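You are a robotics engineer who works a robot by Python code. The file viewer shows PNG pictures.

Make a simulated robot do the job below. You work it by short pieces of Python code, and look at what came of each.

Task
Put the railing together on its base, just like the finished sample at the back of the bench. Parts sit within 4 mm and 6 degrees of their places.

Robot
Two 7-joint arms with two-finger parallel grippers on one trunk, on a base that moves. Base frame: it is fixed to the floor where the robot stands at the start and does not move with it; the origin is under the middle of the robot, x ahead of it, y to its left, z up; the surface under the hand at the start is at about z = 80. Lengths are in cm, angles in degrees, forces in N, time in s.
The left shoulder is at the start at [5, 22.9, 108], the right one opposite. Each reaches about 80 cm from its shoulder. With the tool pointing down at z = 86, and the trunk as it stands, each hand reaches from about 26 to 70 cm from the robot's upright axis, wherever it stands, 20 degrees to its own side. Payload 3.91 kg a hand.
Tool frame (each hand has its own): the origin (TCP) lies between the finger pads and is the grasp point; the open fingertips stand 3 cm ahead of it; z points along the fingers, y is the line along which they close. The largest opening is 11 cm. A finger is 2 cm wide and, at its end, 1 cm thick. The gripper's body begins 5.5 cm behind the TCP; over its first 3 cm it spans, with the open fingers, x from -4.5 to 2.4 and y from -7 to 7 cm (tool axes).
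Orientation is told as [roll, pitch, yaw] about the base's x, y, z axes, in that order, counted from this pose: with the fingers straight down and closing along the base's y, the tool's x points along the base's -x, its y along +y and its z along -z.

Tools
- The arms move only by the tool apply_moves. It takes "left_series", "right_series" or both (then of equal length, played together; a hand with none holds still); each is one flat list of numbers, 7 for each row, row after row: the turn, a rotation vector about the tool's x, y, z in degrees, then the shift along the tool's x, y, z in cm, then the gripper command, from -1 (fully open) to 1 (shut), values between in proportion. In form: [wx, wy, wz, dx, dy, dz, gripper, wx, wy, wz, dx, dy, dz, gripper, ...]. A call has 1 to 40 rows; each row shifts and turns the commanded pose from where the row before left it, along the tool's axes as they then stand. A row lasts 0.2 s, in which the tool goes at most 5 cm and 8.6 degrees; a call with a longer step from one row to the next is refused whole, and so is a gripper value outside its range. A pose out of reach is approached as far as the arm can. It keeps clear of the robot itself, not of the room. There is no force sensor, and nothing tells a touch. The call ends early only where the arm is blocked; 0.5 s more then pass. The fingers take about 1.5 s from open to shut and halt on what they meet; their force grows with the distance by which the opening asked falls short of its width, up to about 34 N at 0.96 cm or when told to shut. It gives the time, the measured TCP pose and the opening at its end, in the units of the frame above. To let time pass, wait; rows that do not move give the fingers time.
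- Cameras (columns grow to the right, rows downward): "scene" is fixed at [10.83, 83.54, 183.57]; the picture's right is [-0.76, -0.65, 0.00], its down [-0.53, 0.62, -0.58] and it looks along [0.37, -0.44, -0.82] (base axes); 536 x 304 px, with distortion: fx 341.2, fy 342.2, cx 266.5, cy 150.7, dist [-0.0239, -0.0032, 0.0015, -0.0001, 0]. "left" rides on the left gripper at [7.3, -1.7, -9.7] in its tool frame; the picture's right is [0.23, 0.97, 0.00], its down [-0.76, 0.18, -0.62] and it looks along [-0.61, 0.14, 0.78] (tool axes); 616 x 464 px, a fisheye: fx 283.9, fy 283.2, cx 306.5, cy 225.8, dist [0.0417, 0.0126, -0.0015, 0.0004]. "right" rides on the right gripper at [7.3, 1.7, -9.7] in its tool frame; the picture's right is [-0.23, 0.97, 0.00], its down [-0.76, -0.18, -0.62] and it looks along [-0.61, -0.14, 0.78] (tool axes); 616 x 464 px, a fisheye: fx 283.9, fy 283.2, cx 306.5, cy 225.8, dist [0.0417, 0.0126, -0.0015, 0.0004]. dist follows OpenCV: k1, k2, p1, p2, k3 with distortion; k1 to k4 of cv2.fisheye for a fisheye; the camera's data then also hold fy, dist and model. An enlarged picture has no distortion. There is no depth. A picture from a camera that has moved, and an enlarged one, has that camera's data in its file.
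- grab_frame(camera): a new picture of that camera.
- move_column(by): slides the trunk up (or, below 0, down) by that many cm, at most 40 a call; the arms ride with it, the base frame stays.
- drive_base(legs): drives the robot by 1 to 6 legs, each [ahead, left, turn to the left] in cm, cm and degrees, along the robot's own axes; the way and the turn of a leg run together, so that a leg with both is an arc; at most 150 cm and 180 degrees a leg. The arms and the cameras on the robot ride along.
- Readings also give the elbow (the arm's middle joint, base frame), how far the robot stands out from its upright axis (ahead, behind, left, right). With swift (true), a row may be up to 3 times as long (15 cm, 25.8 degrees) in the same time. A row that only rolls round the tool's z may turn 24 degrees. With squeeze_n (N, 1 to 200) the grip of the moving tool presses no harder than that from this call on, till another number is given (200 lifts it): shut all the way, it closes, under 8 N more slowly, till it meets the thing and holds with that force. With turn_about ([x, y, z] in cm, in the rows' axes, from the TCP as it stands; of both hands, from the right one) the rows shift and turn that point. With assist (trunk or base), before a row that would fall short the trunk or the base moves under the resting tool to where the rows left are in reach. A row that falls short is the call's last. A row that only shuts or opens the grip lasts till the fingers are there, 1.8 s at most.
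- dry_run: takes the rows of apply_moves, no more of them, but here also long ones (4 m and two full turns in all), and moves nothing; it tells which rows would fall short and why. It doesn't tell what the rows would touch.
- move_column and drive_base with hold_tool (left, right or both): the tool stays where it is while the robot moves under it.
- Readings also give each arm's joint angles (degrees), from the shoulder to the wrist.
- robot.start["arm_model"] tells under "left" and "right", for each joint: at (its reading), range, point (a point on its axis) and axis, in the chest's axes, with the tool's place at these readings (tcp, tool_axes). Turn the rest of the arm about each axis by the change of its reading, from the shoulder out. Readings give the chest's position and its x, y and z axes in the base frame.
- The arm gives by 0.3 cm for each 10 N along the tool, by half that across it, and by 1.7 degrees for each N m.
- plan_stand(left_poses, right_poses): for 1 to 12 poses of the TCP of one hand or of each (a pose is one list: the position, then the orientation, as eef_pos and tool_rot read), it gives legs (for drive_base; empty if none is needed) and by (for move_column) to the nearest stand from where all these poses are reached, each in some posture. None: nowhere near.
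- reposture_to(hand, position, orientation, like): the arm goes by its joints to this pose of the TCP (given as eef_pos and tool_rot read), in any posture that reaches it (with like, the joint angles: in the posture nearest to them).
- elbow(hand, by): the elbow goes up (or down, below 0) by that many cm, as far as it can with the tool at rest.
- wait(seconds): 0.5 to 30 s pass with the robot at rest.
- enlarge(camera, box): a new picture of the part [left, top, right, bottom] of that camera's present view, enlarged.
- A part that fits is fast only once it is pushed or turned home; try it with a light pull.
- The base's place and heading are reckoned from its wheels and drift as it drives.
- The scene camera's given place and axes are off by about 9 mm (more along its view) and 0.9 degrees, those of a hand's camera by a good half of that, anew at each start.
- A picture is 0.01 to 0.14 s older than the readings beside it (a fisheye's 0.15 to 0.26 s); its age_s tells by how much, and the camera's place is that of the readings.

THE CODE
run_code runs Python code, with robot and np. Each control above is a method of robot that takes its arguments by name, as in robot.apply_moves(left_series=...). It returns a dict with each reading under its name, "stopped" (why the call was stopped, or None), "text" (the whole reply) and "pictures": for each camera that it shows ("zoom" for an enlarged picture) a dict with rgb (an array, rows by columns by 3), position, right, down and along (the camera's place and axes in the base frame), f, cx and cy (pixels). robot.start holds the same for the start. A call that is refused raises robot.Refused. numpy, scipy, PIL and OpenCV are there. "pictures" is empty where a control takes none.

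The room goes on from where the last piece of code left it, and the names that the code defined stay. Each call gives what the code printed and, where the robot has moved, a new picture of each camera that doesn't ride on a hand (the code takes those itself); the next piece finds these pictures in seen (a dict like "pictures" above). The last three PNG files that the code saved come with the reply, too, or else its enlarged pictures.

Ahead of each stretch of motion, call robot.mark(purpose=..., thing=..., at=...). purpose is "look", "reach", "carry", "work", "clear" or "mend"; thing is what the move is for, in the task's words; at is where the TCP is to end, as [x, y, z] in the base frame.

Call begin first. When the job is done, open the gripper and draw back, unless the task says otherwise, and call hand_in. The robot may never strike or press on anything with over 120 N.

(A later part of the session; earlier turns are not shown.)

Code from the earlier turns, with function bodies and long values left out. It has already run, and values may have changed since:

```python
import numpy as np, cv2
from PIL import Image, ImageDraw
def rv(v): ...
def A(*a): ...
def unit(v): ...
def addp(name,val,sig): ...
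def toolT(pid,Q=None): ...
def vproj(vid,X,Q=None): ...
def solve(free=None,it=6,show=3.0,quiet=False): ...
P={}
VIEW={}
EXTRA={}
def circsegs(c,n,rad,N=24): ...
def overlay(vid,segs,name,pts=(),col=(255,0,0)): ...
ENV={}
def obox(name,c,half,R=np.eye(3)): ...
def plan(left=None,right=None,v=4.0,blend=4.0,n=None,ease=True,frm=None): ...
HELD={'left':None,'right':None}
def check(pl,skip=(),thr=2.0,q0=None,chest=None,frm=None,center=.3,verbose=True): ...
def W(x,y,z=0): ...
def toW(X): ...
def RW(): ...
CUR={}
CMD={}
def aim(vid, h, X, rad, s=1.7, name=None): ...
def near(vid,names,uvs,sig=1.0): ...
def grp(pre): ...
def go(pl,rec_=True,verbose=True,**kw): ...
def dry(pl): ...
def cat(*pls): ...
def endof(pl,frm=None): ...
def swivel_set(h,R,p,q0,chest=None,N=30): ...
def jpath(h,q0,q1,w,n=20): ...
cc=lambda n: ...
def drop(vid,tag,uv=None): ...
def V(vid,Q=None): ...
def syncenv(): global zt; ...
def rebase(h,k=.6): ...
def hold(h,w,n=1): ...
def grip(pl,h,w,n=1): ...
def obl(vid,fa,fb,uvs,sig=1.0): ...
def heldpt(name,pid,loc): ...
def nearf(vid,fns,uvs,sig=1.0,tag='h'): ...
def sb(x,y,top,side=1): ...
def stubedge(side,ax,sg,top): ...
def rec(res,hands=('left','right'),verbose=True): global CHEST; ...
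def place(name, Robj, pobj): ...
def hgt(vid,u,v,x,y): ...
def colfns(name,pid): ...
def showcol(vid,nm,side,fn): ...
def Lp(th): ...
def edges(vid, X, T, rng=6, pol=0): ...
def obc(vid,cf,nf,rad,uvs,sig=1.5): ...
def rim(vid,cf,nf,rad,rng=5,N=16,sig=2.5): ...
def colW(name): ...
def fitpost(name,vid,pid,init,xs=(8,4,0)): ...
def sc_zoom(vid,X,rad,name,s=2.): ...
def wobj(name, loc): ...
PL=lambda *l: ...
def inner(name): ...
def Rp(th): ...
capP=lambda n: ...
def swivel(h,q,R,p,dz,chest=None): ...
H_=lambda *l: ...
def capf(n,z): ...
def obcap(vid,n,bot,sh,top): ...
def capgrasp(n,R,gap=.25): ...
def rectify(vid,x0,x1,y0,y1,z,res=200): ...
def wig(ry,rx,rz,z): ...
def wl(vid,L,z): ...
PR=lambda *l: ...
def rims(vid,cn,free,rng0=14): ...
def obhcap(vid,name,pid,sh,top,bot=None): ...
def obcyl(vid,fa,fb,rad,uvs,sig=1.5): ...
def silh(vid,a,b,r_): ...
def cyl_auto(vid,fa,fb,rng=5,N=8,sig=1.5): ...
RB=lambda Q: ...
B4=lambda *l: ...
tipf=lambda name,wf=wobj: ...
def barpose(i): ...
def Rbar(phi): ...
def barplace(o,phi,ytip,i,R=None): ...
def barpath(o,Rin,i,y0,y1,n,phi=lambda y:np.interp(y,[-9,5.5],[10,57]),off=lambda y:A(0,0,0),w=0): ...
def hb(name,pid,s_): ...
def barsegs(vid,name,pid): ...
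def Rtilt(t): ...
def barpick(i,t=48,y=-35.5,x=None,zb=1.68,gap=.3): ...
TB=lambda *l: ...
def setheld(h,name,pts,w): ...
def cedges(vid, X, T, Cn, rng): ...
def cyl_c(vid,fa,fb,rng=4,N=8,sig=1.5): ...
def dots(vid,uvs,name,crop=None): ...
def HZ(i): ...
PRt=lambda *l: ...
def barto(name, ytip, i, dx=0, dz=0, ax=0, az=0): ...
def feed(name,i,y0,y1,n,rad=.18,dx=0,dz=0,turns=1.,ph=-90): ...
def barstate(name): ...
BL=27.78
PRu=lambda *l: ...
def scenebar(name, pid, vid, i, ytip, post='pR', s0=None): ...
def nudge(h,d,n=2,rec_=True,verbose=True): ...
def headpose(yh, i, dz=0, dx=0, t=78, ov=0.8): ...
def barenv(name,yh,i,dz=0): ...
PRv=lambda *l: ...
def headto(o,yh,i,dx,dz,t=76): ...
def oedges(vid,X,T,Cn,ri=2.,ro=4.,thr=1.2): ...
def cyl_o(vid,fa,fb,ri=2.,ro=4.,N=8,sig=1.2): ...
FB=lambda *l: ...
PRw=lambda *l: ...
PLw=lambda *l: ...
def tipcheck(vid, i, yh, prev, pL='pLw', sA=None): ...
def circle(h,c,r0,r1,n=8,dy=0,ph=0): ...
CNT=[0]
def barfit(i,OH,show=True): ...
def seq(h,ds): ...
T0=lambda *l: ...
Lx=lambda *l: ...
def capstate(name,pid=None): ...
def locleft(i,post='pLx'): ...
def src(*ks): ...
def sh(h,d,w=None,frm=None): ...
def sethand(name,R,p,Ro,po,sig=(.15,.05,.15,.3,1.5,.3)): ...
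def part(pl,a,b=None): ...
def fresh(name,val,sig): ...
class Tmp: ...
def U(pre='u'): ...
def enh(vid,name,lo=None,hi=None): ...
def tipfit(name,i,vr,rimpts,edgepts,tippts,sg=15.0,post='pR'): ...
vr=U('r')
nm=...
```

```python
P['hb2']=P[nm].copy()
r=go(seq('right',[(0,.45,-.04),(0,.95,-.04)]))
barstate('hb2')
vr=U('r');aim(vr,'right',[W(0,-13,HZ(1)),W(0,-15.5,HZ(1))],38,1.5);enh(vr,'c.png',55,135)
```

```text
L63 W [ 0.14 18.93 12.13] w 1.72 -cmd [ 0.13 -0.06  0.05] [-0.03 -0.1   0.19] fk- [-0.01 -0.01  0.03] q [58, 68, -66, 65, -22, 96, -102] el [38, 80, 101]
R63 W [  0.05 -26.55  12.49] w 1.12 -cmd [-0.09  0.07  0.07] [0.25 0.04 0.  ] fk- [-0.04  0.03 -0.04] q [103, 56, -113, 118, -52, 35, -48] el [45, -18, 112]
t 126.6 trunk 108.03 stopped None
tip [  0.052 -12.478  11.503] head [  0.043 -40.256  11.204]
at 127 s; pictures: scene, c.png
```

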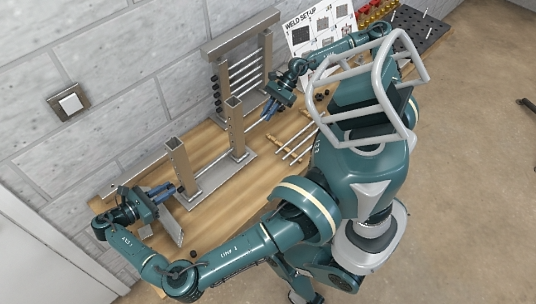

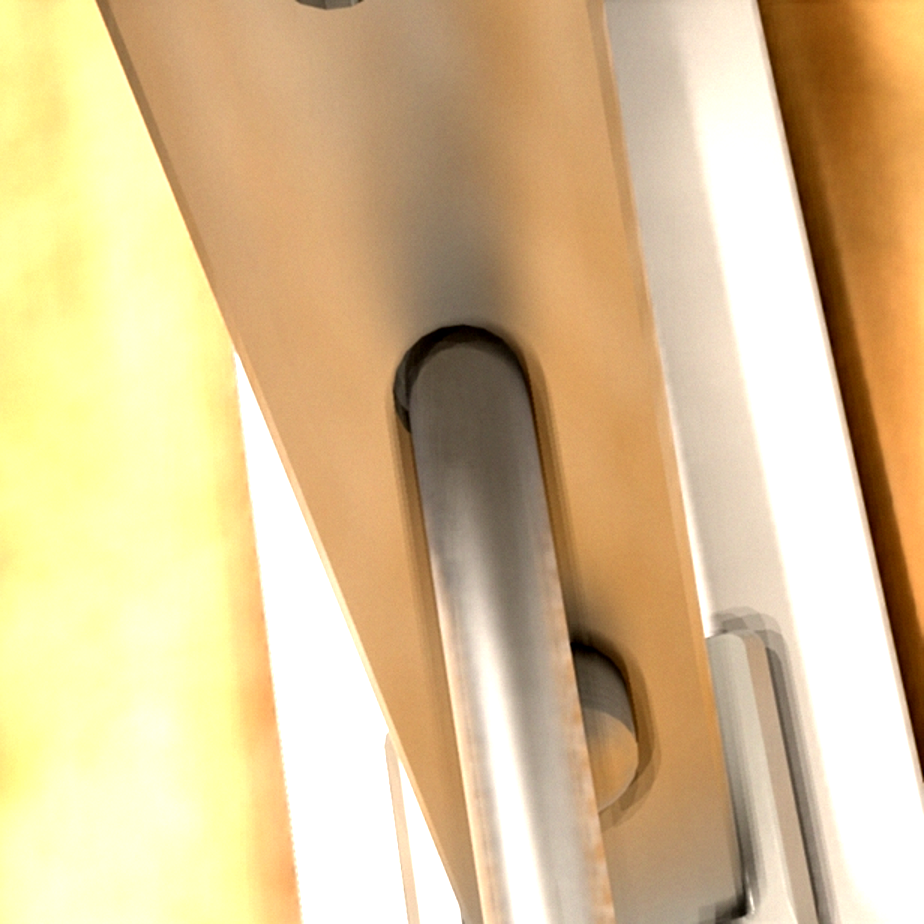

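```python
r=go(seq('right',[(-.05,1.2,0),(-.07,2.4,0),(-.07,3.2,0),(-.07,3.8,0)]))
barstate('hb2')
vr=U('r');aim(vr,'right',[W(0,-13,HZ(1)),W(0,-15.5,HZ(1))],38,1.5);enh(vr,'c.png',55,135)
sc_zoom(U('s'),[W(0,-9,HZ(1))],14,'b.png')
```

```text
L64 W [ 0.14 18.94 12.12] w 1.72 -cmd [ 0.13 -0.06  0.04] [-0.03 -0.1   0.2 ] fk- [-0.01 -0.01  0.02] q [58, 68, -66, 65, -22, 96, -102] el [38, 80, 101]
R64 W [ -0.01 -22.63  12.48] w 1.12 -cmd [-0.07  0.19  0.06] [ 0.3  -0.05 -0.06] fk- [ 0.01 -0.07 -0.02] q [104, 49, -113, 117, -55, 30, -41] el [48, -16, 112]
t 127.6 trunk 108.01 stopped None
tip [ 0.003 -8.557 11.507] head [ -0.035 -36.335  11.182]
at 128 s; pictures: scene, c.png, b.png
```

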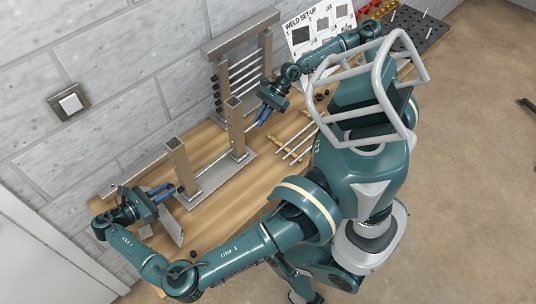

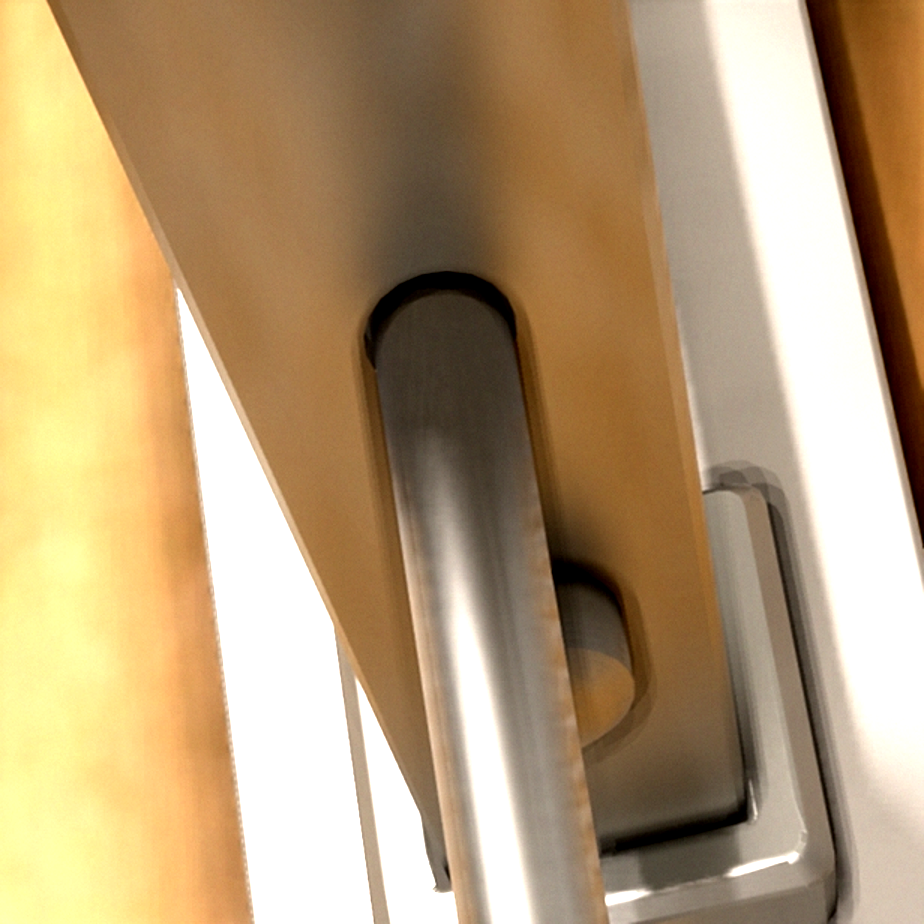

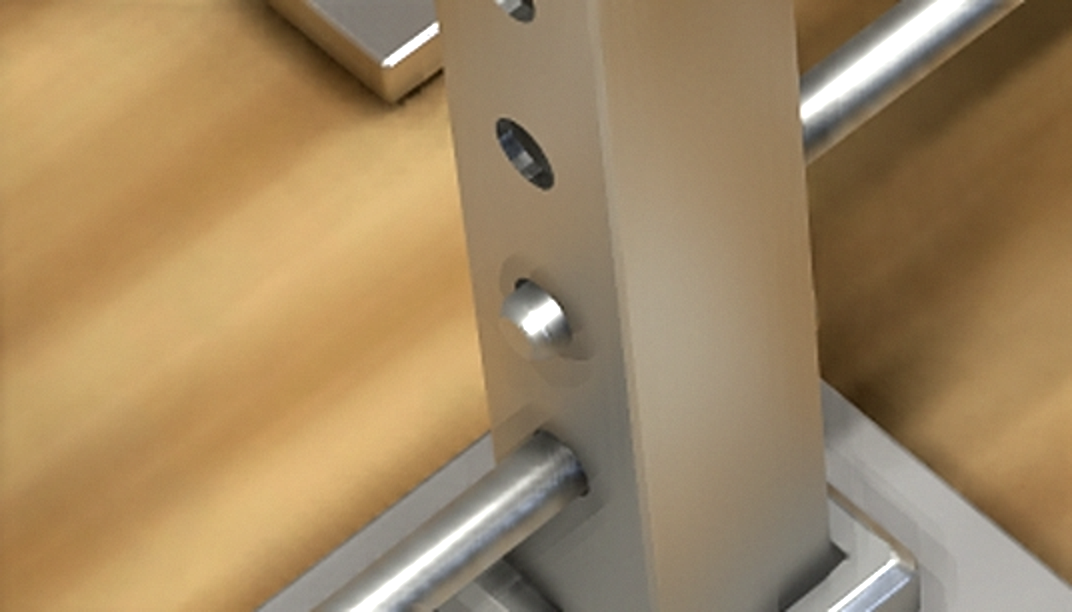

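```python
def regrip_plan(name,i,adv,dx=.1):
    yt=toW(hb(name,CUR['right'],BL)(P))[1]+adv;yh=yt-BL
    feed_=plan(right=[sh('right',(0,adv,0))],v=2.5)
    f=endof(feed_);op={'right':[(f['right'][0],f['right'][1],3.0)]}
    f=endof(op);dz=-(.09+.0366*(-12.9-yh));Rh,ph=headpose(yh,i,dz=dz,dx=dx,t=76)
    y0=toW(f['right'][1])[1]
    mid=(Rtilt(52),W(toW(f['right'][1])[0],yh+4.5,toW(f['right'][1])[2]-.4),3.0)
    back=plan(right=[mid,(Rh,ph,3.0)],frm=f)
    return feed_,op,back,yh,dz
feed_,op,back,yh,dz=regrip_plan('hb2',1,6.0)
print(yh,dz,len(feed_['right']),len(back['right']))
check(feed_,skip=('postR',));HELD['right']=None
obox('barB',W(0,yh+BL/2,HZ(1)-.2),(.6,BL/2,.8),RW());obox('barBh',W(0,yh-.45,HZ(1)+dz),(.88,.45,.88),RW())
check(cat(feed_,op,back),thr=1.5);dry(cat(feed_,op,back))
```

```text
-30.33723267927945 -0.7282027160616277 3 8
rows 3 ikerr {'right': 0.0} self 18.7 ('held', 'held', 2)
  near: ['r barAh-finger 1.9@2']
  right q end [103.0, 38.0, -111.0, 113.0, -63.0, 26.0, -29.0] margin [67.0, 61.0, 34.0, 28.0, 101.0, 86.0, 135.0] elbow [52.0, -11.0, 113.0]
rows 12 ikerr {'right': 0.0} self 29.6 ('held', 'finger', 2)
  near: ['r barB-finger -0.5@0', 'r barBh-finger 0.5@11', 'r postR-finger 0.9@3', 'r barB-body 1.1@5']
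  right q end [62.0, 72.0, -80.0, 111.0, -22.0, 44.0, -93.0] margin [67.0, 61.0, 34.0, 27.0, 100.0, 71.0, 79.0] elbow [38.0, -22.0, 103.0]
dry: every row is in reach
at 128 s; pictures: scene
```

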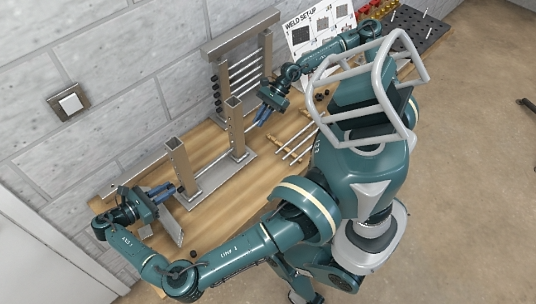

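```python
r=go(feed_);barstate('hb2')
if not r['stopped'] and abs(toW(toolT(CUR['right'])[1])[1]-toW(CMD['right'][1])[1])<.35:
    robot.mark(purpose='reach',thing="second bar's head, to push it on",at=list(back['right'][-1][1]))
    r=go(cat(op,back))
    vr=U('r');aim(vr,'right',[W(.1,yh-.5,HZ(1)+dz),W(.1,yh+4,HZ(1)+dz)],45,1.5)
    a,b=W(.1,yh,HZ(1)+dz),W(.1,-13,HZ(1)-.09)
    overlay(vr,silh(vr,a,b,.59)+circsegs(a,b-a,.88)+circsegs(a-unit(b-a)*.75,b-a,.88),'a.png')
```

```text
L65 W [ 0.14 18.93 12.15] w 1.72 -cmd [ 0.13 -0.06  0.07] [-0.03 -0.11  0.26] fk- [-0.   -0.    0.03] q [58, 68, -66, 65, -22, 96, -102] el [38, 80, 101]
R65 W [  0.03 -16.99  12.57] w 1.12 -cmd [-0.06 -0.17  0.15] [ 0.23  0.01 -0.11] fk- [-0.03  0.01 -0.04] q [105, 38, -114, 113, -59, 24, -32] el [52, -11, 114]
t 128.7 trunk 108.05 stopped None
tip [ 0.058 -2.919 11.583] head [ -0.006 -30.697  11.29 ]
L66 W [ 0.14 18.94 12.13] w 1.72 -cmd [ 0.13 -0.06  0.05] [-0.03 -0.11  0.26] fk- [-0.   -0.01  0.03] q [58, 68, -66, 65, -22, 96, -102] el [38, 80, 101]
R66 W [  0.12 -33.46  11.62] w 3.0 -cmd [0.03 0.11 0.18] [ 0.2  -0.06 -0.23] fk- [ 0.01  0.01 -0.03] q [70, 72, -89, 111, -18, 43, -96] el [38, -22, 104]
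t 131.2 trunk 108.02 stopped None
at 131 s; pictures: scene, a.png
```

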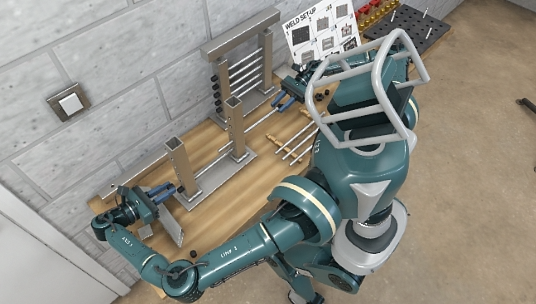

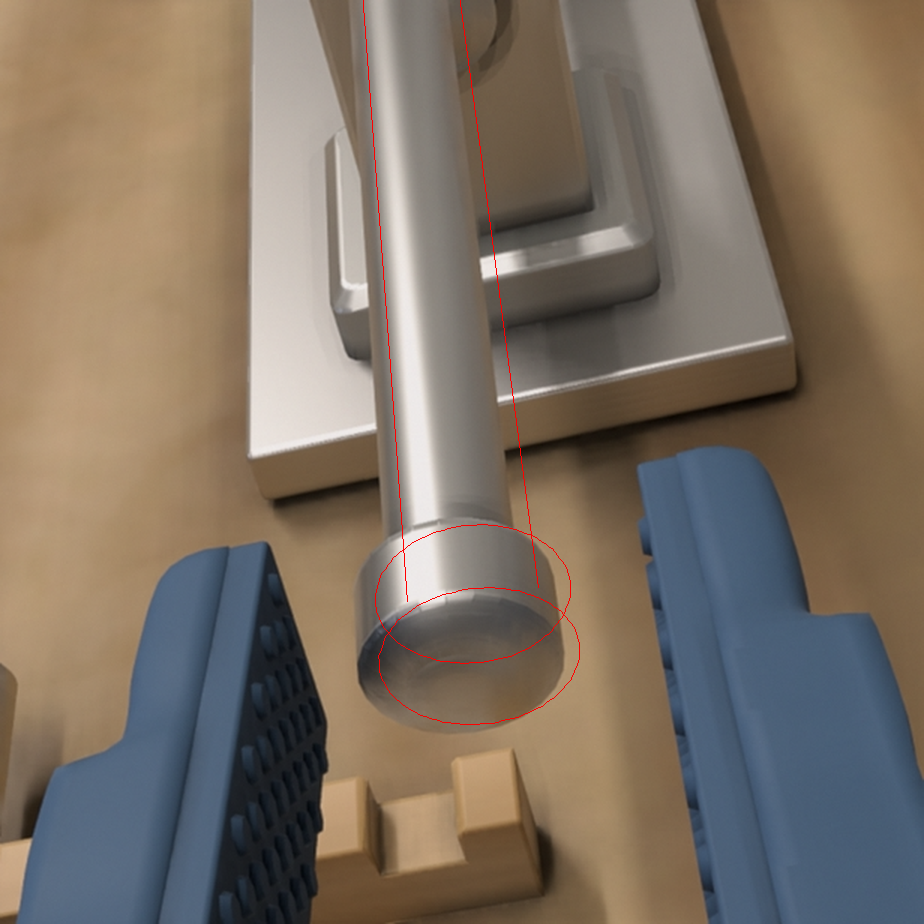

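```python
r=go(hold('right',0.))
vr=U('r');aim(vr,'right',[W(.1,yh-.5,HZ(1)+dz),W(.1,yh+2,HZ(1)+dz)],32,1.5,'a.png')
vs=U('s');sc_zoom(vs,[W(0,-2.6,HZ(1)),W(0,-9,HZ(1)),W(0,-9,HZ(2))],6,'b.png')
```

```text
L67 W [ 0.14 18.93 12.14] w 1.72 -cmd [ 0.13 -0.06  0.05] [-0.03 -0.11  0.26] fk- [-0.   -0.01  0.02] q [58, 68, -66, 65, -22, 96, -102] el [38, 80, 101]
R67 W [  0.16 -33.49  11.65] w 1.71 -cmd [0.07 0.09 0.21] [-0.19 -0.41 -0.22] fk- [ 0.04 -0.02 -0.03] q [70, 72, -89, 111, -18, 43, -96] el [38, -22, 104]
t 131.7 trunk 108.02 stopped None
at 132 s; pictures: scene, a.png, b.png
```

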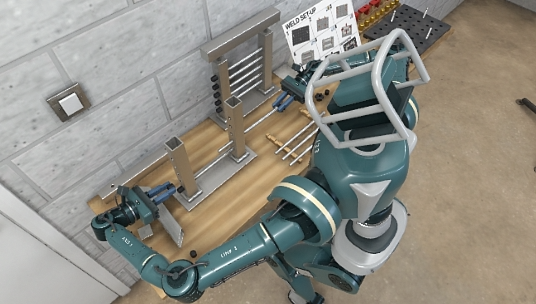

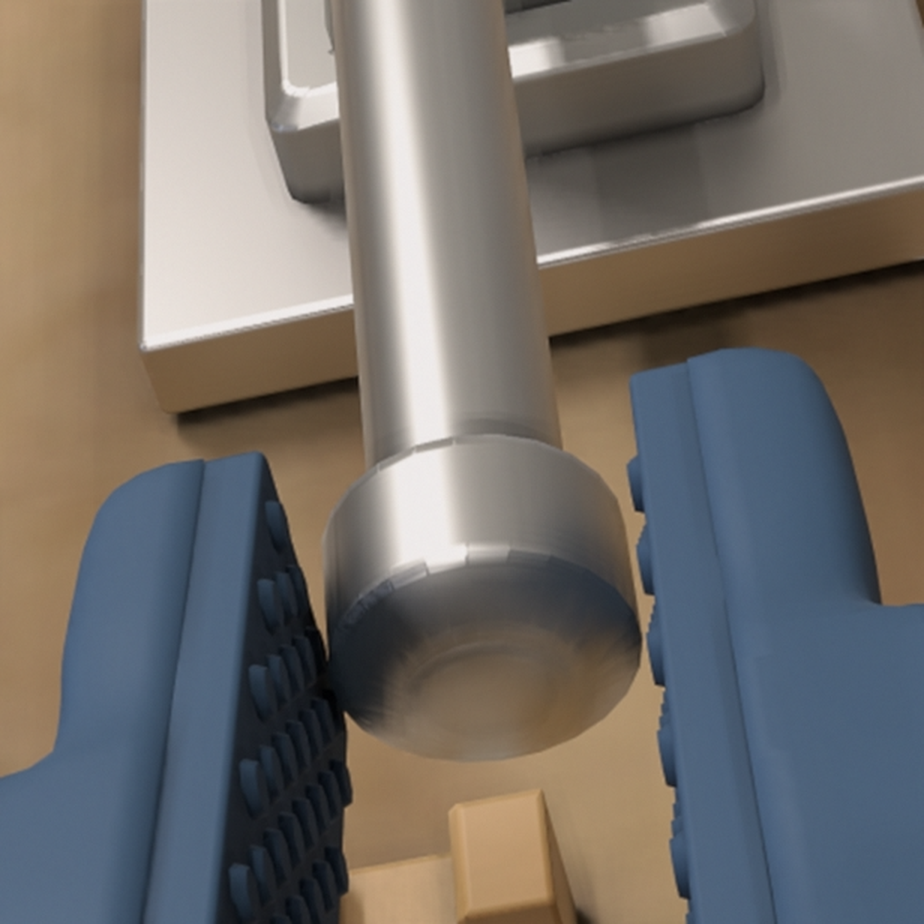

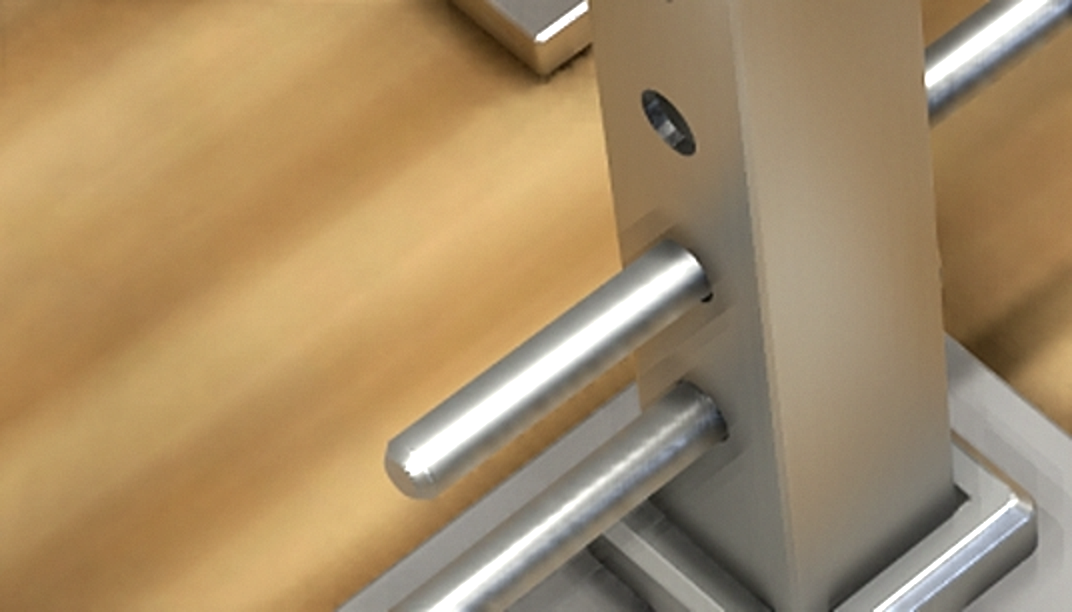

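```python
def headfit(i,vr,inner_,shank,vs=None,tipuv=None,yh=-30.5):
    pid=CUR['right'];nm=U('fb');pn=U('p');F=lambda *l:wobj(nm,l)
    with Tmp():
        addp(nm,[.1,yh,HZ(i)-.7,2.,0,0],A(.3,.5,.3,.5,.001,.5));addp(pn,P['pR'].copy(),A(.06,.08,.015,.1,.1,.3));R_=lambda *l:wobj(pn,l);fr=[nm,pn,'pose_'+pid]
        obc(vr,F(0,0,0),F(0,1,0),lambda Q:Q['dbar'][1],inner_,2.5);obcyl(vr,F(0,0,0),F(0,10,0),RB,shank,2.5)
        EXTRA[nm+'p']=lambda Q:A((F(0,-12.9-Q[nm][1],0)(Q)-R_(0,-1.9,6+4*i)(Q))[2]+.08,((F(0,-11-Q[nm][1],0)(Q)-R_(0,0,6+4*i)(Q))@RW()[:,0])/2)/.025
        if vs:
            EXTRA[nm+'t']=lambda Q:(vproj(vs,F(0,BL,0)(Q)[None],Q)[0]-A(*tipuv))/2.5
            if i<4: rim(vs,R_(0,2,10+4*i),R_(0,3,10+4*i),lambda Q:Q['rhole'][0],8)
        solve(free=fr,quiet=True)
        if vs:
            u=cyl_o(vs,F(0,-7.5-P[nm][1],0),F(0,BL-.8,0),4,5);solve(free=fr,quiet=True);print('tip uv',vproj(vs,F(0,BL,0)(P)[None])[0])
        Rg,pg=toolT(pid);oh=Rg.T@(F(0,0,0)(P)-pg)
        print('bar',np.round(P[nm],2),'tip',np.round(toW(F(0,BL,0)(P)),2),'OH',np.round(oh,3),'pose',np.round(P['pose_'+pid][:3],2))
        a,b=F(0,0,0)(P),F(0,10,0)(P);overlay(vr,silh(vr,a,b,.59)+circsegs(a,b-a,.879),'a.png')
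    return oh
print(vproj(vs,W(0,-2.8,11.8)[None]))
oh=headfit(1,vr,[(325,548),(337,505),(372,470),(410,447),(455,437),(500,435),(545,443),(590,468),(620,505)],[(333,0),(345,200),(365,450),(503,0),(535,240),(562,440)],vs,(402,472))
```

```text
[[403.243 468.754]]
tip uv [402.811 475.653]
bar [  0.12 -30.53  10.9    1.55  -0.     0.26] tip [-0.01 -2.76 11.65] OH [ 0.027 -0.033  3.069] pose [-0.03 -0.03 -0.03]
at 132 s; pictures: a.png
```

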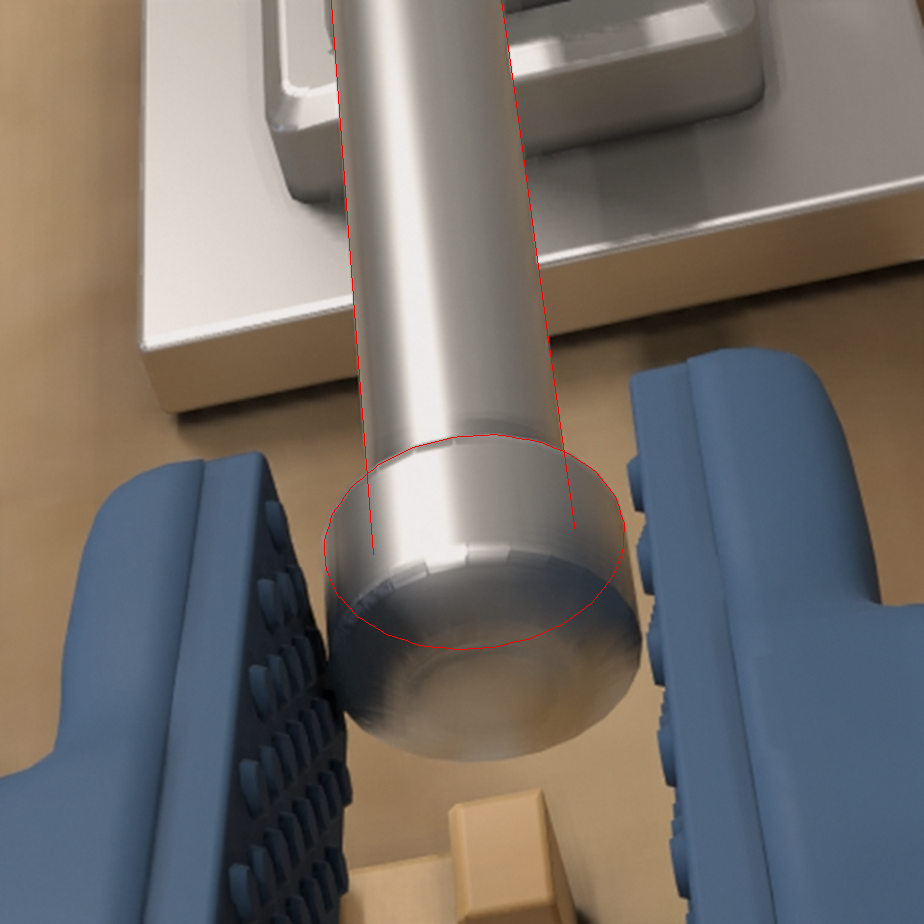

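```python
OH=oh.copy();ENV.pop('barB');ENV.pop('barBh')
Rh,ph=headto(OH,-19.1,1,.08,-.18)
pl=plan(right=[(Rh,ph,0.)],v=3.)
robot.mark(purpose='work',thing='second bar on through the left post',at=list(ph+RW()@A(0,6,0)))
r=go(pl)
barfit(1,OH)
```

```text
L68 W [ 0.12 18.93 12.12] w 1.72 -cmd [ 0.11 -0.06  0.04] [-0.03 -0.08  0.26] fk- [-0.01 -0.01 -0.01] q [58, 68, -66, 65, -22, 96, -102] el [38, 80, 101]
R68 W [  0.1  -22.04  11.98] w 1.7 -cmd [-0.01  0.04  0.  ] [ 0.02 -0.08 -0.01] fk- [-0.01 -0.03 -0.  ] q [75, 55, -94, 114, -24, 25, -86] el [46, -18, 103]
t 133.3 trunk 108.05 stopped None
 n 22 head [  0.05 -19.09  11.18] pivot [ 0.   -0.13 -0.09] tip-hole dx -0.03 dz 0.30 diag 0.13 gap 0.36
at 133 s; pictures: scene, a.png
```

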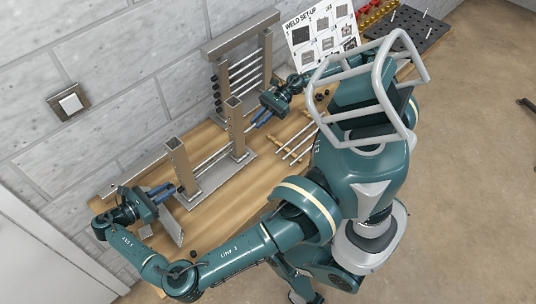

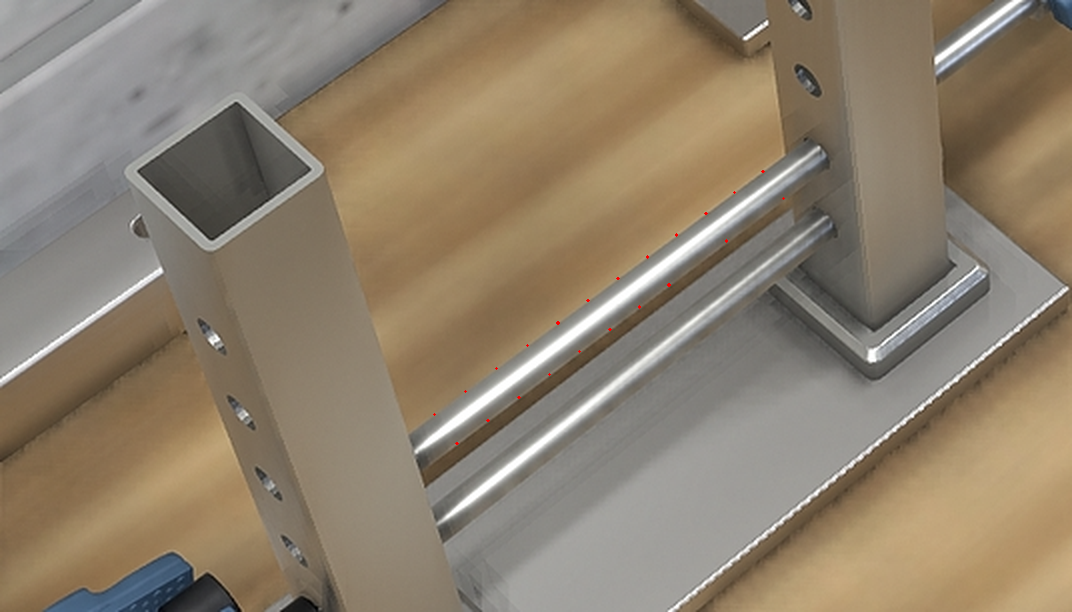

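```python
r=nudge('right',(0,.15,.18))
barfit(1,OH)
```

```text
L69 W [ 0.12 18.93 12.14] w 1.72 -cmd [ 0.11 -0.07  0.05] [-0.03 -0.08  0.26] fk- [-0.01  0.    0.01] q [58, 68, -66, 65, -22, 96, -102] el [38, 80, 101]
R69 W [  0.08 -21.98  12.19] w 1.7 -cmd [-0.04 -0.04  0.03] [-0.   -0.12 -0.07] fk- [ 0.03 -0.01 -0.03] q [75, 55, -94, 114, -24, 25, -86] el [46, -18, 103]
t 133.7 trunk 108.08 stopped None
 n 24 head [  0.03 -19.02  11.37] pivot [-0.07 -0.13 -0.09] tip-hole dx -0.36 dz -0.06 diag -0.34 gap 0.29
at 134 s; pictures: scene, a.png
```

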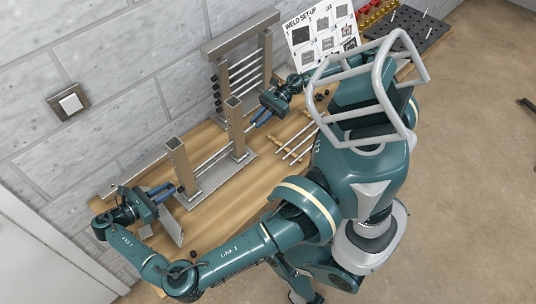

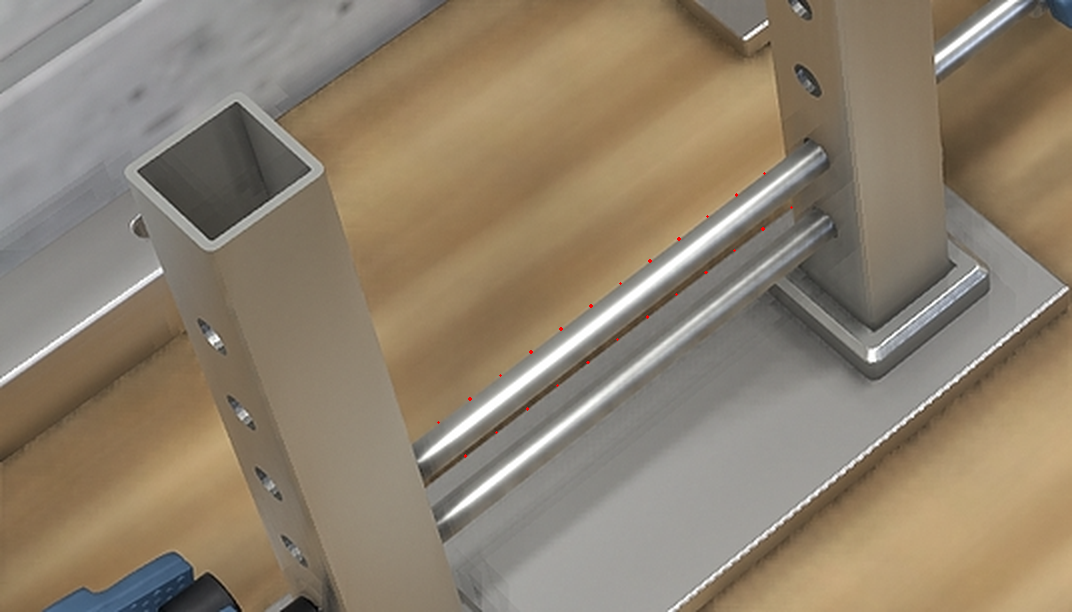

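```python
import cv2
def strip(vid,i,postL,postR,ys=np.linspace(-8,7.6,157),ds=np.linspace(-1.2,1.2,241)):
    a=wobj(postR,(0,1.8,6+4*i))(P);b=wobj(postL,(0,-2,6+4*i))(P);ya,yb=toW(a)[1],toW(b)[1]
    c=a+(b-a)*((ys-ya)/(yb-ya))[:,None];cam=V(vid)['position'];n=unit(np.cross(b-a,cam-(a+b)/2));n=n*np.sign(n[2])
    X=c[None]+ds[:,None,None]*n;uv=vproj(vid,X.reshape(-1,3)).reshape(len(ds),len(ys),2);s=VIEW[vid]['s'];uv=(uv+.5)/s-.5
    im=cv2.remap(VIEW[vid]['pic']['rgb'].astype(np.float32),uv[...,0].astype(np.float32),uv[...,1].astype(np.float32),cv2.INTER_CUBIC)
    return im,ys,ds,n
bfs=[k for k in VIEW if k.startswith('bf') and k.endswith('s')][-2:];print(bfs)
ims=[]
for v_ in bfs:
    im,ys,ds,n=strip(v_,1,v_[:-1]+'L',v_[:-1]+'R');ims.append(im[::-1])
    g=im.mean(2)
    for y0 in(-6,-2,2,6):
        m=np.abs(ys-y0)<1.2;pr=g[:,m].mean(1);ch=(im[:,m,0]-im[:,m,2]).mean(1)
        w_=np.clip(pr-.85*pr[60:180].max(),0,None);w_[:40]=0;w_[200:]=0;hl=(w_@ds)/w_.sum()
        d1=np.gradient(cv2.GaussianBlur(ch[:,None],(1,9),2.)[:,0]);up=ds[140+np.argmax(d1[140:220])];lo=ds[20+np.argmin(d1[20:100])]
        print(v_,y0,'hl %.3f up %.2f lo %.2f'%(hl,up,lo))
im,ys,ds,n=strip(v_,0,v_[:-1]+'L',v_[:-1]+'R');ims.append(im[::-1]);print(n@RW())
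out=np.vstack([cv2.resize(x,(1000,241)) for x in ims]).clip(0,255).astype(np.uint8).copy()
for k in range(3):
    for d in(61,120,179): out[k*241+d,::6]=(255,0,0)
Image.fromarray(out).save('a.png')
```

```text
['bf22s', 'bf23s']
bf22s -6 hl 0.093 up 0.57 lo -0.36
bf22s -2 hl 0.089 up 0.61 lo -0.57
bf22s 2 hl 0.095 up 0.65 lo -0.53
bf22s 6 hl 0.124 up 0.70 lo -0.50
bf23s -6 hl 0.033 up 0.51 lo -0.43
bf23s -2 hl -0.053 up 0.48 lo -0.70
bf23s 2 hl -0.110 up 0.45 lo -0.74
bf23s 6 hl -0.154 up 0.42 lo -0.76
[ 0.862 -0.002  0.507]
at 134 s; pictures: a.png
```

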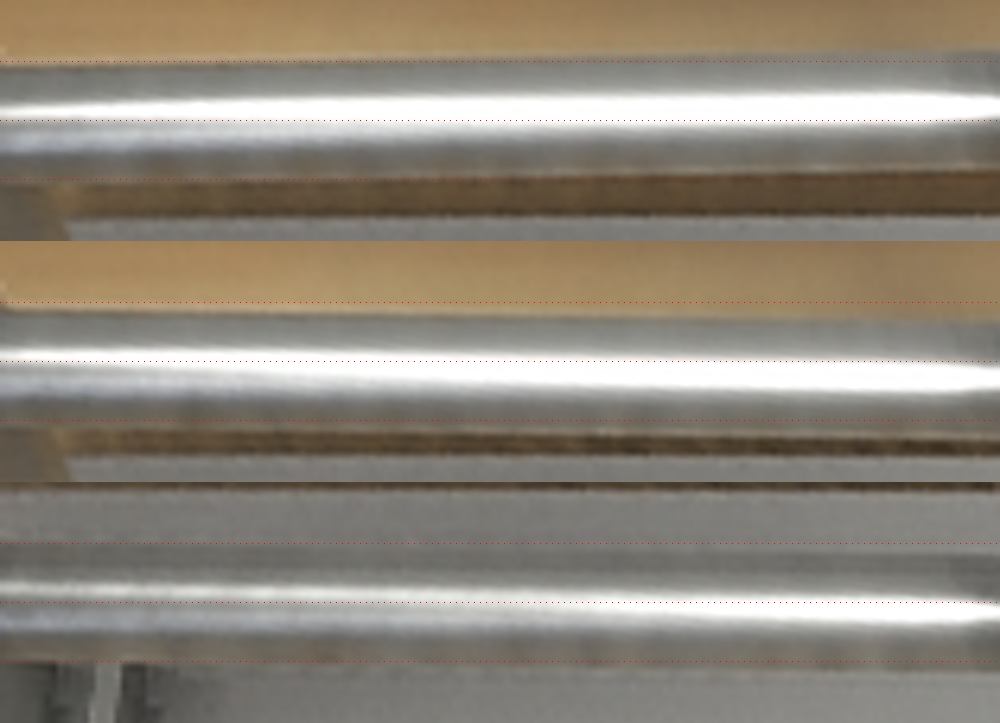

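```python
vr=U('r');aim(vr,'right',[W(0,-19,HZ(1)),W(0,-13,HZ(1)),W(0,-13,HZ(2))],25,1.5);enh(vr,'a.png',50,170)
```

```text
at 134 s; pictures: a.png
```

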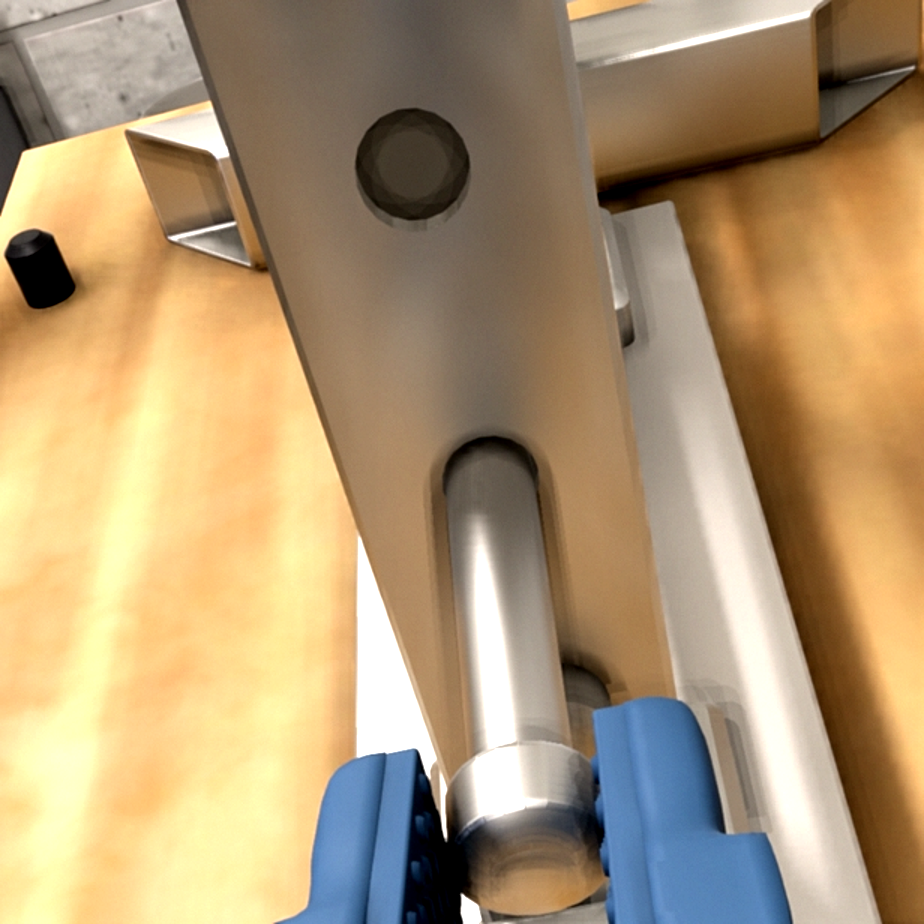

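```python
def strip2(vid,a,b,n_=200,ds=np.linspace(-1.2,1.2,481)):
    c=np.linspace(a,b,n_);cam=V(vid)['position'];n=unit(np.cross(b-a,cam-(a+b)/2));n=n*np.sign(n@RW()[:,0])
    X=c[None]+ds[:,None,None]*n;uv=vproj(vid,X.reshape(-1,3)).reshape(len(ds),n_,2);s=VIEW[vid]['s'];uv=(uv+.5)/s-.5
    return cv2.remap(VIEW[vid]['pic']['rgb'].astype(np.float32),uv[...,0].astype(np.float32),uv[...,1].astype(np.float32),cv2.INTER_CUBIC),ds,n
vr2=U('r');aim(vr2,'right',[W(0,-19.5,HZ(1)),W(0,-12.5,HZ(1))],18,1.5)
t='bf23';hR=toW(wobj(t+'R',(0,-2,10))(P));hL=toW(wobj(t+'L',(0,-2,10))(P));print(hR,hL,P['pose_'+CUR['right']])
d=(hL-hR)/(hL-hR)[1]
a,b=W(*(hR+d*(-20-hR[1])-A(0,0,.08))),W(*(hR+d*(-12-hR[1])-A(0,0,.08)))
im,ds,n=strip2(vr2,a,b);print(n@RW())
out=cv2.resize(np.clip((im-50)*2,0,255).astype(np.uint8),(1000,962)).copy()
for dd in(-.59,0,.59): out[int((dd+1.2)*400)+1,::8]=(255,0,0)
Image.fromarray(out).save('a.png')
```

```text
[  0.015 -12.897  11.458] [ 0.035  9.048 11.403] [-0.012 -0.022 -0.097 -0.014  0.003 -0.003]
[ 0.99  -0.001 -0.143]
at 134 s; pictures: a.png
```

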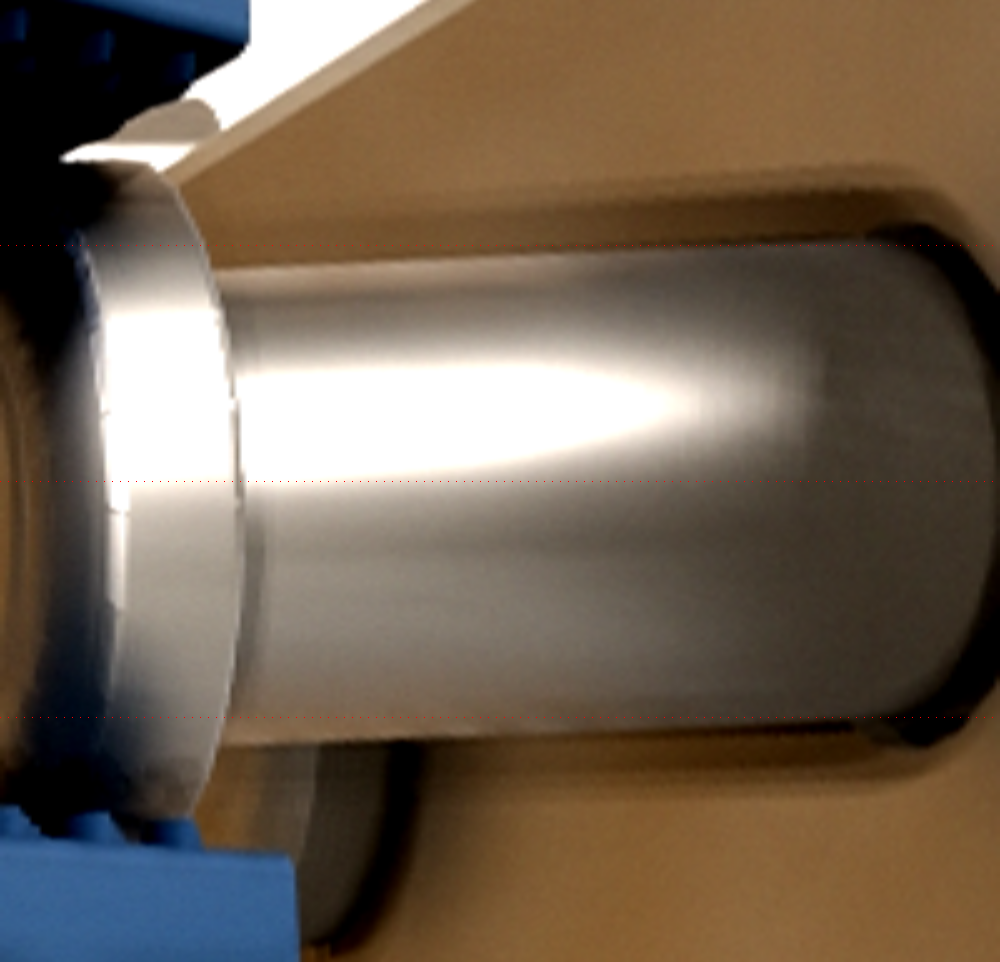

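```python
def barmeas(i,OH,show=True):
    import io,contextlib
    with contextlib.redirect_stdout(io.StringIO()): e0=barfit(i,OH,show=False)
    t='bf%d'%CNT[0];vs=t+'s';yh=P[t][1]
    im,ys,ds,n1=strip(vs,i,t+'L',t+'R');Y=np.arange(-5,7.1,1.5);E=[]
    for y0 in Y:
        m=np.abs(ys-y0)<.75;ch=(im[:,m,0]-im[:,m,2]).mean(1);d1=np.gradient(cv2.GaussianBlur(ch[:,None],(1,13),3.)[:,0]);k=135+np.argmax(d1[135:225]);E.append(ds[k]-.595)
    c1=np.polyfit(Y,E,1);s9=np.polyval(c1,9)
    o1=cv2.resize(im[::-1].clip(0,255).astype(np.uint8),(1000,241)).copy()
    for x in range(0,1000,8):
        y=ys[0]+(ys[-1]-ys[0])*x/999
        for dd in(-.595,.595): o1[int(np.clip(120.5-100*(np.polyval(c1,y)+dd),0,240)),x]=(255,0,0)
    v2=U('r');aim(v2,'right',[W(0,yh-.5,HZ(i)),W(0,-12.5,HZ(i))],18,1.5)
    hR=toW(wobj(t+'R',(0,-2,6+4*i))(P));hL=toW(wobj(t+'L',(0,-2,6+4*i))(P));d=(hL-hR)/(hL-hR)[1];y0,y1=yh+.9,-13.3
    im2,d2,n2=strip2(v2,W(*(hR+d*(y0-hR[1])-A(0,0,.08))),W(*(hR+d*(y1-hR[1])-A(0,0,.08))));yy=np.linspace(y0,y1,200);pts=[]
    for k in range(0,200,20):
        pr=im2[:,k:k+20].mean(1);g=np.linalg.norm(np.gradient(cv2.GaussianBlur(pr,(1,9),2.),axis=0),axis=1)
        sc=[(g[j]*g[j+w],j,w) for j in range(85,160) for w in range(234,246)];_,j,w=max(sc);pts.append((yy[k:k+20].mean(),(d2[j]+d2[j+w])/2,w/400))
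    pts=np.array(pts);c2=np.polyfit(pts[:,0],pts[:,1],1);res=pts[:,1]-np.polyval(c2,pts[:,0]);ok=np.abs(res)<max(.008,2*np.median(np.abs(res)));c2=np.polyfit(pts[ok,0],pts[ok,1],1);h9=np.polyval(c2,9)
    o2=cv2.resize(np.clip((im2-50)*2,0,255).astype(np.uint8),(1000,481)).copy()
    for x in range(0,1000,8):
        for dd in(-.595,.595): o2[int(240.5+200*(np.polyval(c2,y0+(y1-y0)*x/999)+dd)),x]=(255,0,0)
    Image.fromarray(np.vstack([o1,o2])).save('a.png')
    n1=n1@RW();n2=n2@RW();sol=np.linalg.solve([[n1[0],n1[2]],[n2[0],n2[2]]],[s9,h9-.08*n2[2]])
    print(' head',np.round(P[t][:3]-A(0,0,HZ(i)),2),'scene diag at -9 %.3f at tip %.3f | hand at -13 %.3f at tip %.3f (n %d) | dx %.2f dz %.2f | dz by lever %.2f gap %.2f'%(np.polyval(c1,-9),s9,np.polyval(c2,-13),h9,ok.sum(),sol[0],sol[1],e0[1],e0[2]))
    return sol
barmeas(1,OH)
r=nudge('right',(-.12,0,0))
barmeas(1,OH)
```

```text
head [  0.02 -19.04  -0.1 ] scene diag at -9 -0.068 at tip -0.202 | hand at -13 -0.020 at tip -0.320 (n 10) | dx -0.30 dz 0.10 | dz by lever 0.01 gap 0.31
L70 W [ 0.13 18.93 12.12] w 1.72 -cmd [ 0.12 -0.06  0.03] [-0.03 -0.08  0.26] fk- [-0.02 -0.    0.  ] q [58, 68, -66, 65, -22, 96, -102] el [38, 80, 101]
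R70 W [  0.01 -21.94  12.21] w 1.7 -cmd [ 0.02 -0.01  0.05] [ 0.03 -0.13 -0.23] fk- [ 0.01 -0.03 -0.02] q [75, 55, -94, 114, -24, 24, -86] el [46, -18, 103]
t 134.2 trunk 108.06 stopped None
 head [ -0.01 -18.95   0.02] scene diag at -9 -0.062 at tip -0.214 | hand at -13 -0.017 at tip -0.252 (n 10) | dx -0.25 dz -0.01 | dz by lever -0.25 gap 0.22
at 134 s; pictures: scene, a.png
```

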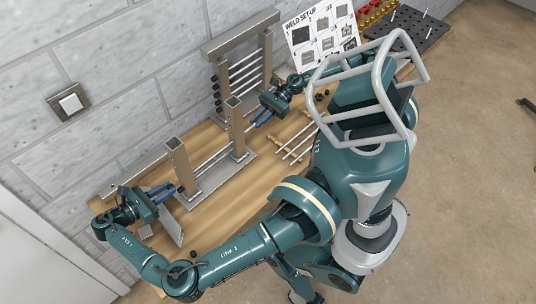

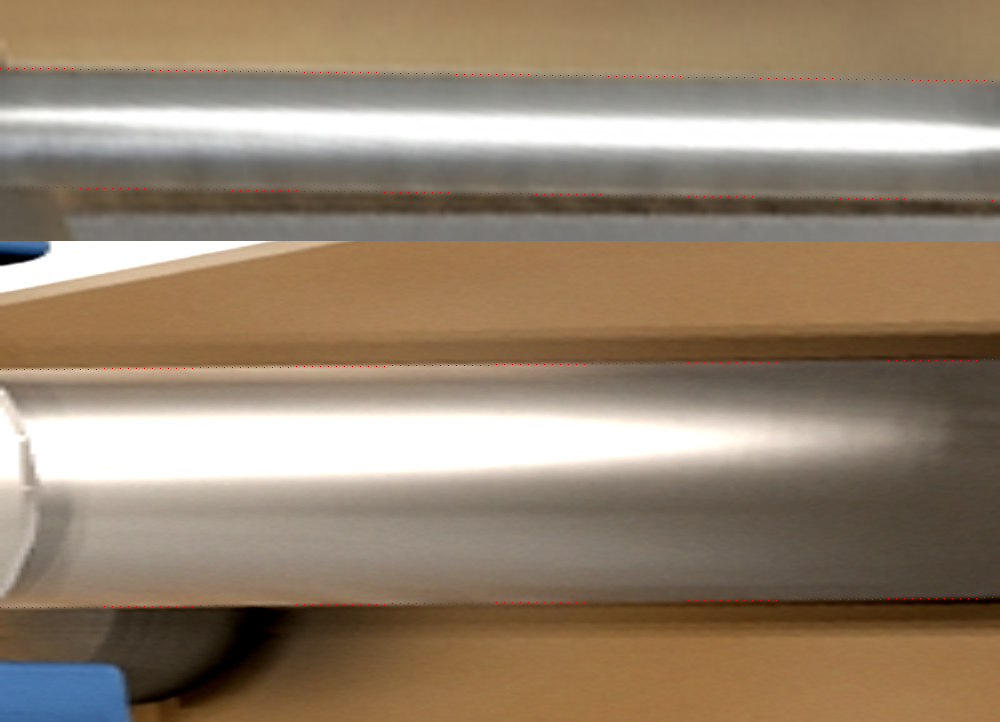

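```python
r=nudge('right',(-.13,0,0))
barmeas(1,OH)
```

```text
L71 W [ 0.13 18.93 12.11] w 1.72 -cmd [ 0.12 -0.07  0.02] [-0.02 -0.07  0.2 ] fk- [-0.03 -0.   -0.01] q [58, 68, -66, 65, -22, 96, -102] el [38, 80, 101]
R71 W [ -0.04 -21.94  12.22] w 1.7 -cmd [ 0.09 -0.01  0.07] [-0.01 -0.12 -0.46] fk- [-0.04 -0.03  0.01] q [75, 56, -94, 114, -24, 24, -86] el [46, -18, 103]
t 134.7 trunk 108.03 stopped None
 head [ -0.05 -18.94   0.07] scene diag at -9 -0.088 at tip -0.074 | hand at -13 -0.050 at tip -0.135 (n 10) | dx -0.12 dz 0.05 | dz by lever -0.34 gap 0.21
at 135 s; pictures: scene, a.png
```

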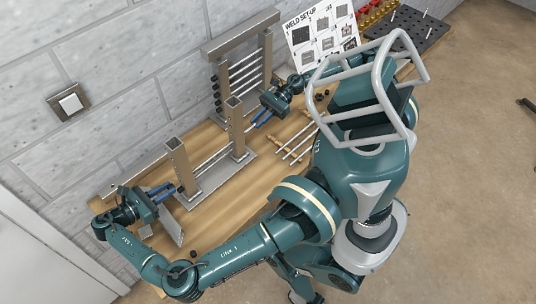

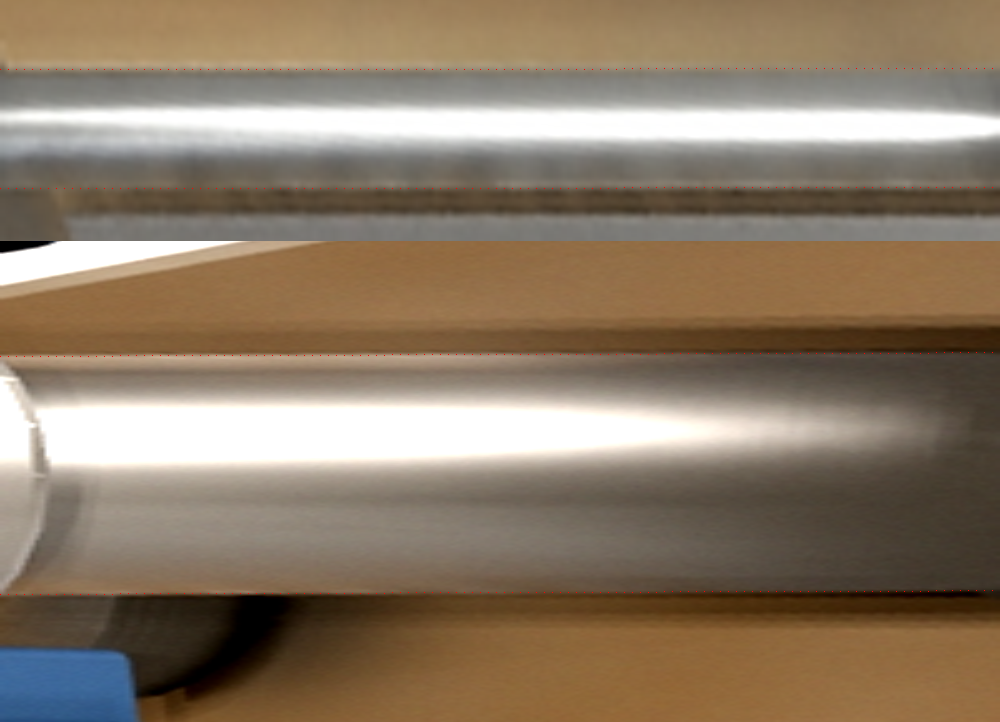

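```python
r=go(seq('right',[(-.03,.4,0),(-.03,.8,0)]))
barmeas(1,OH)
```

```text
L72 W [ 0.13 18.93 12.11] w 1.72 -cmd [ 0.12 -0.07  0.02] [-0.03 -0.07  0.23] fk- [-0.03 -0.   -0.02] q [58, 68, -66, 65, -22, 96, -102] el [38, 80, 101]
R72 W [ -0.15 -21.24  12.2 ] w 1.72 -cmd [ 0.01 -0.11  0.04] [ 0.03 -0.21 -0.44] fk- [-0.03 -0.03  0.01] q [76, 54, -94, 114, -24, 23, -85] el [46, -18, 103]
t 135.4 trunk 108.02 stopped None
 head [ -0.14 -18.29  -0.02] scene diag at -9 -0.092 at tip -0.012 | hand at -13 -0.068 at tip -0.006 (n 10) | dx 0.00 dz -0.02 | dz by lever -0.15 gap -0.45
at 135 s; pictures: scene, a.png
```

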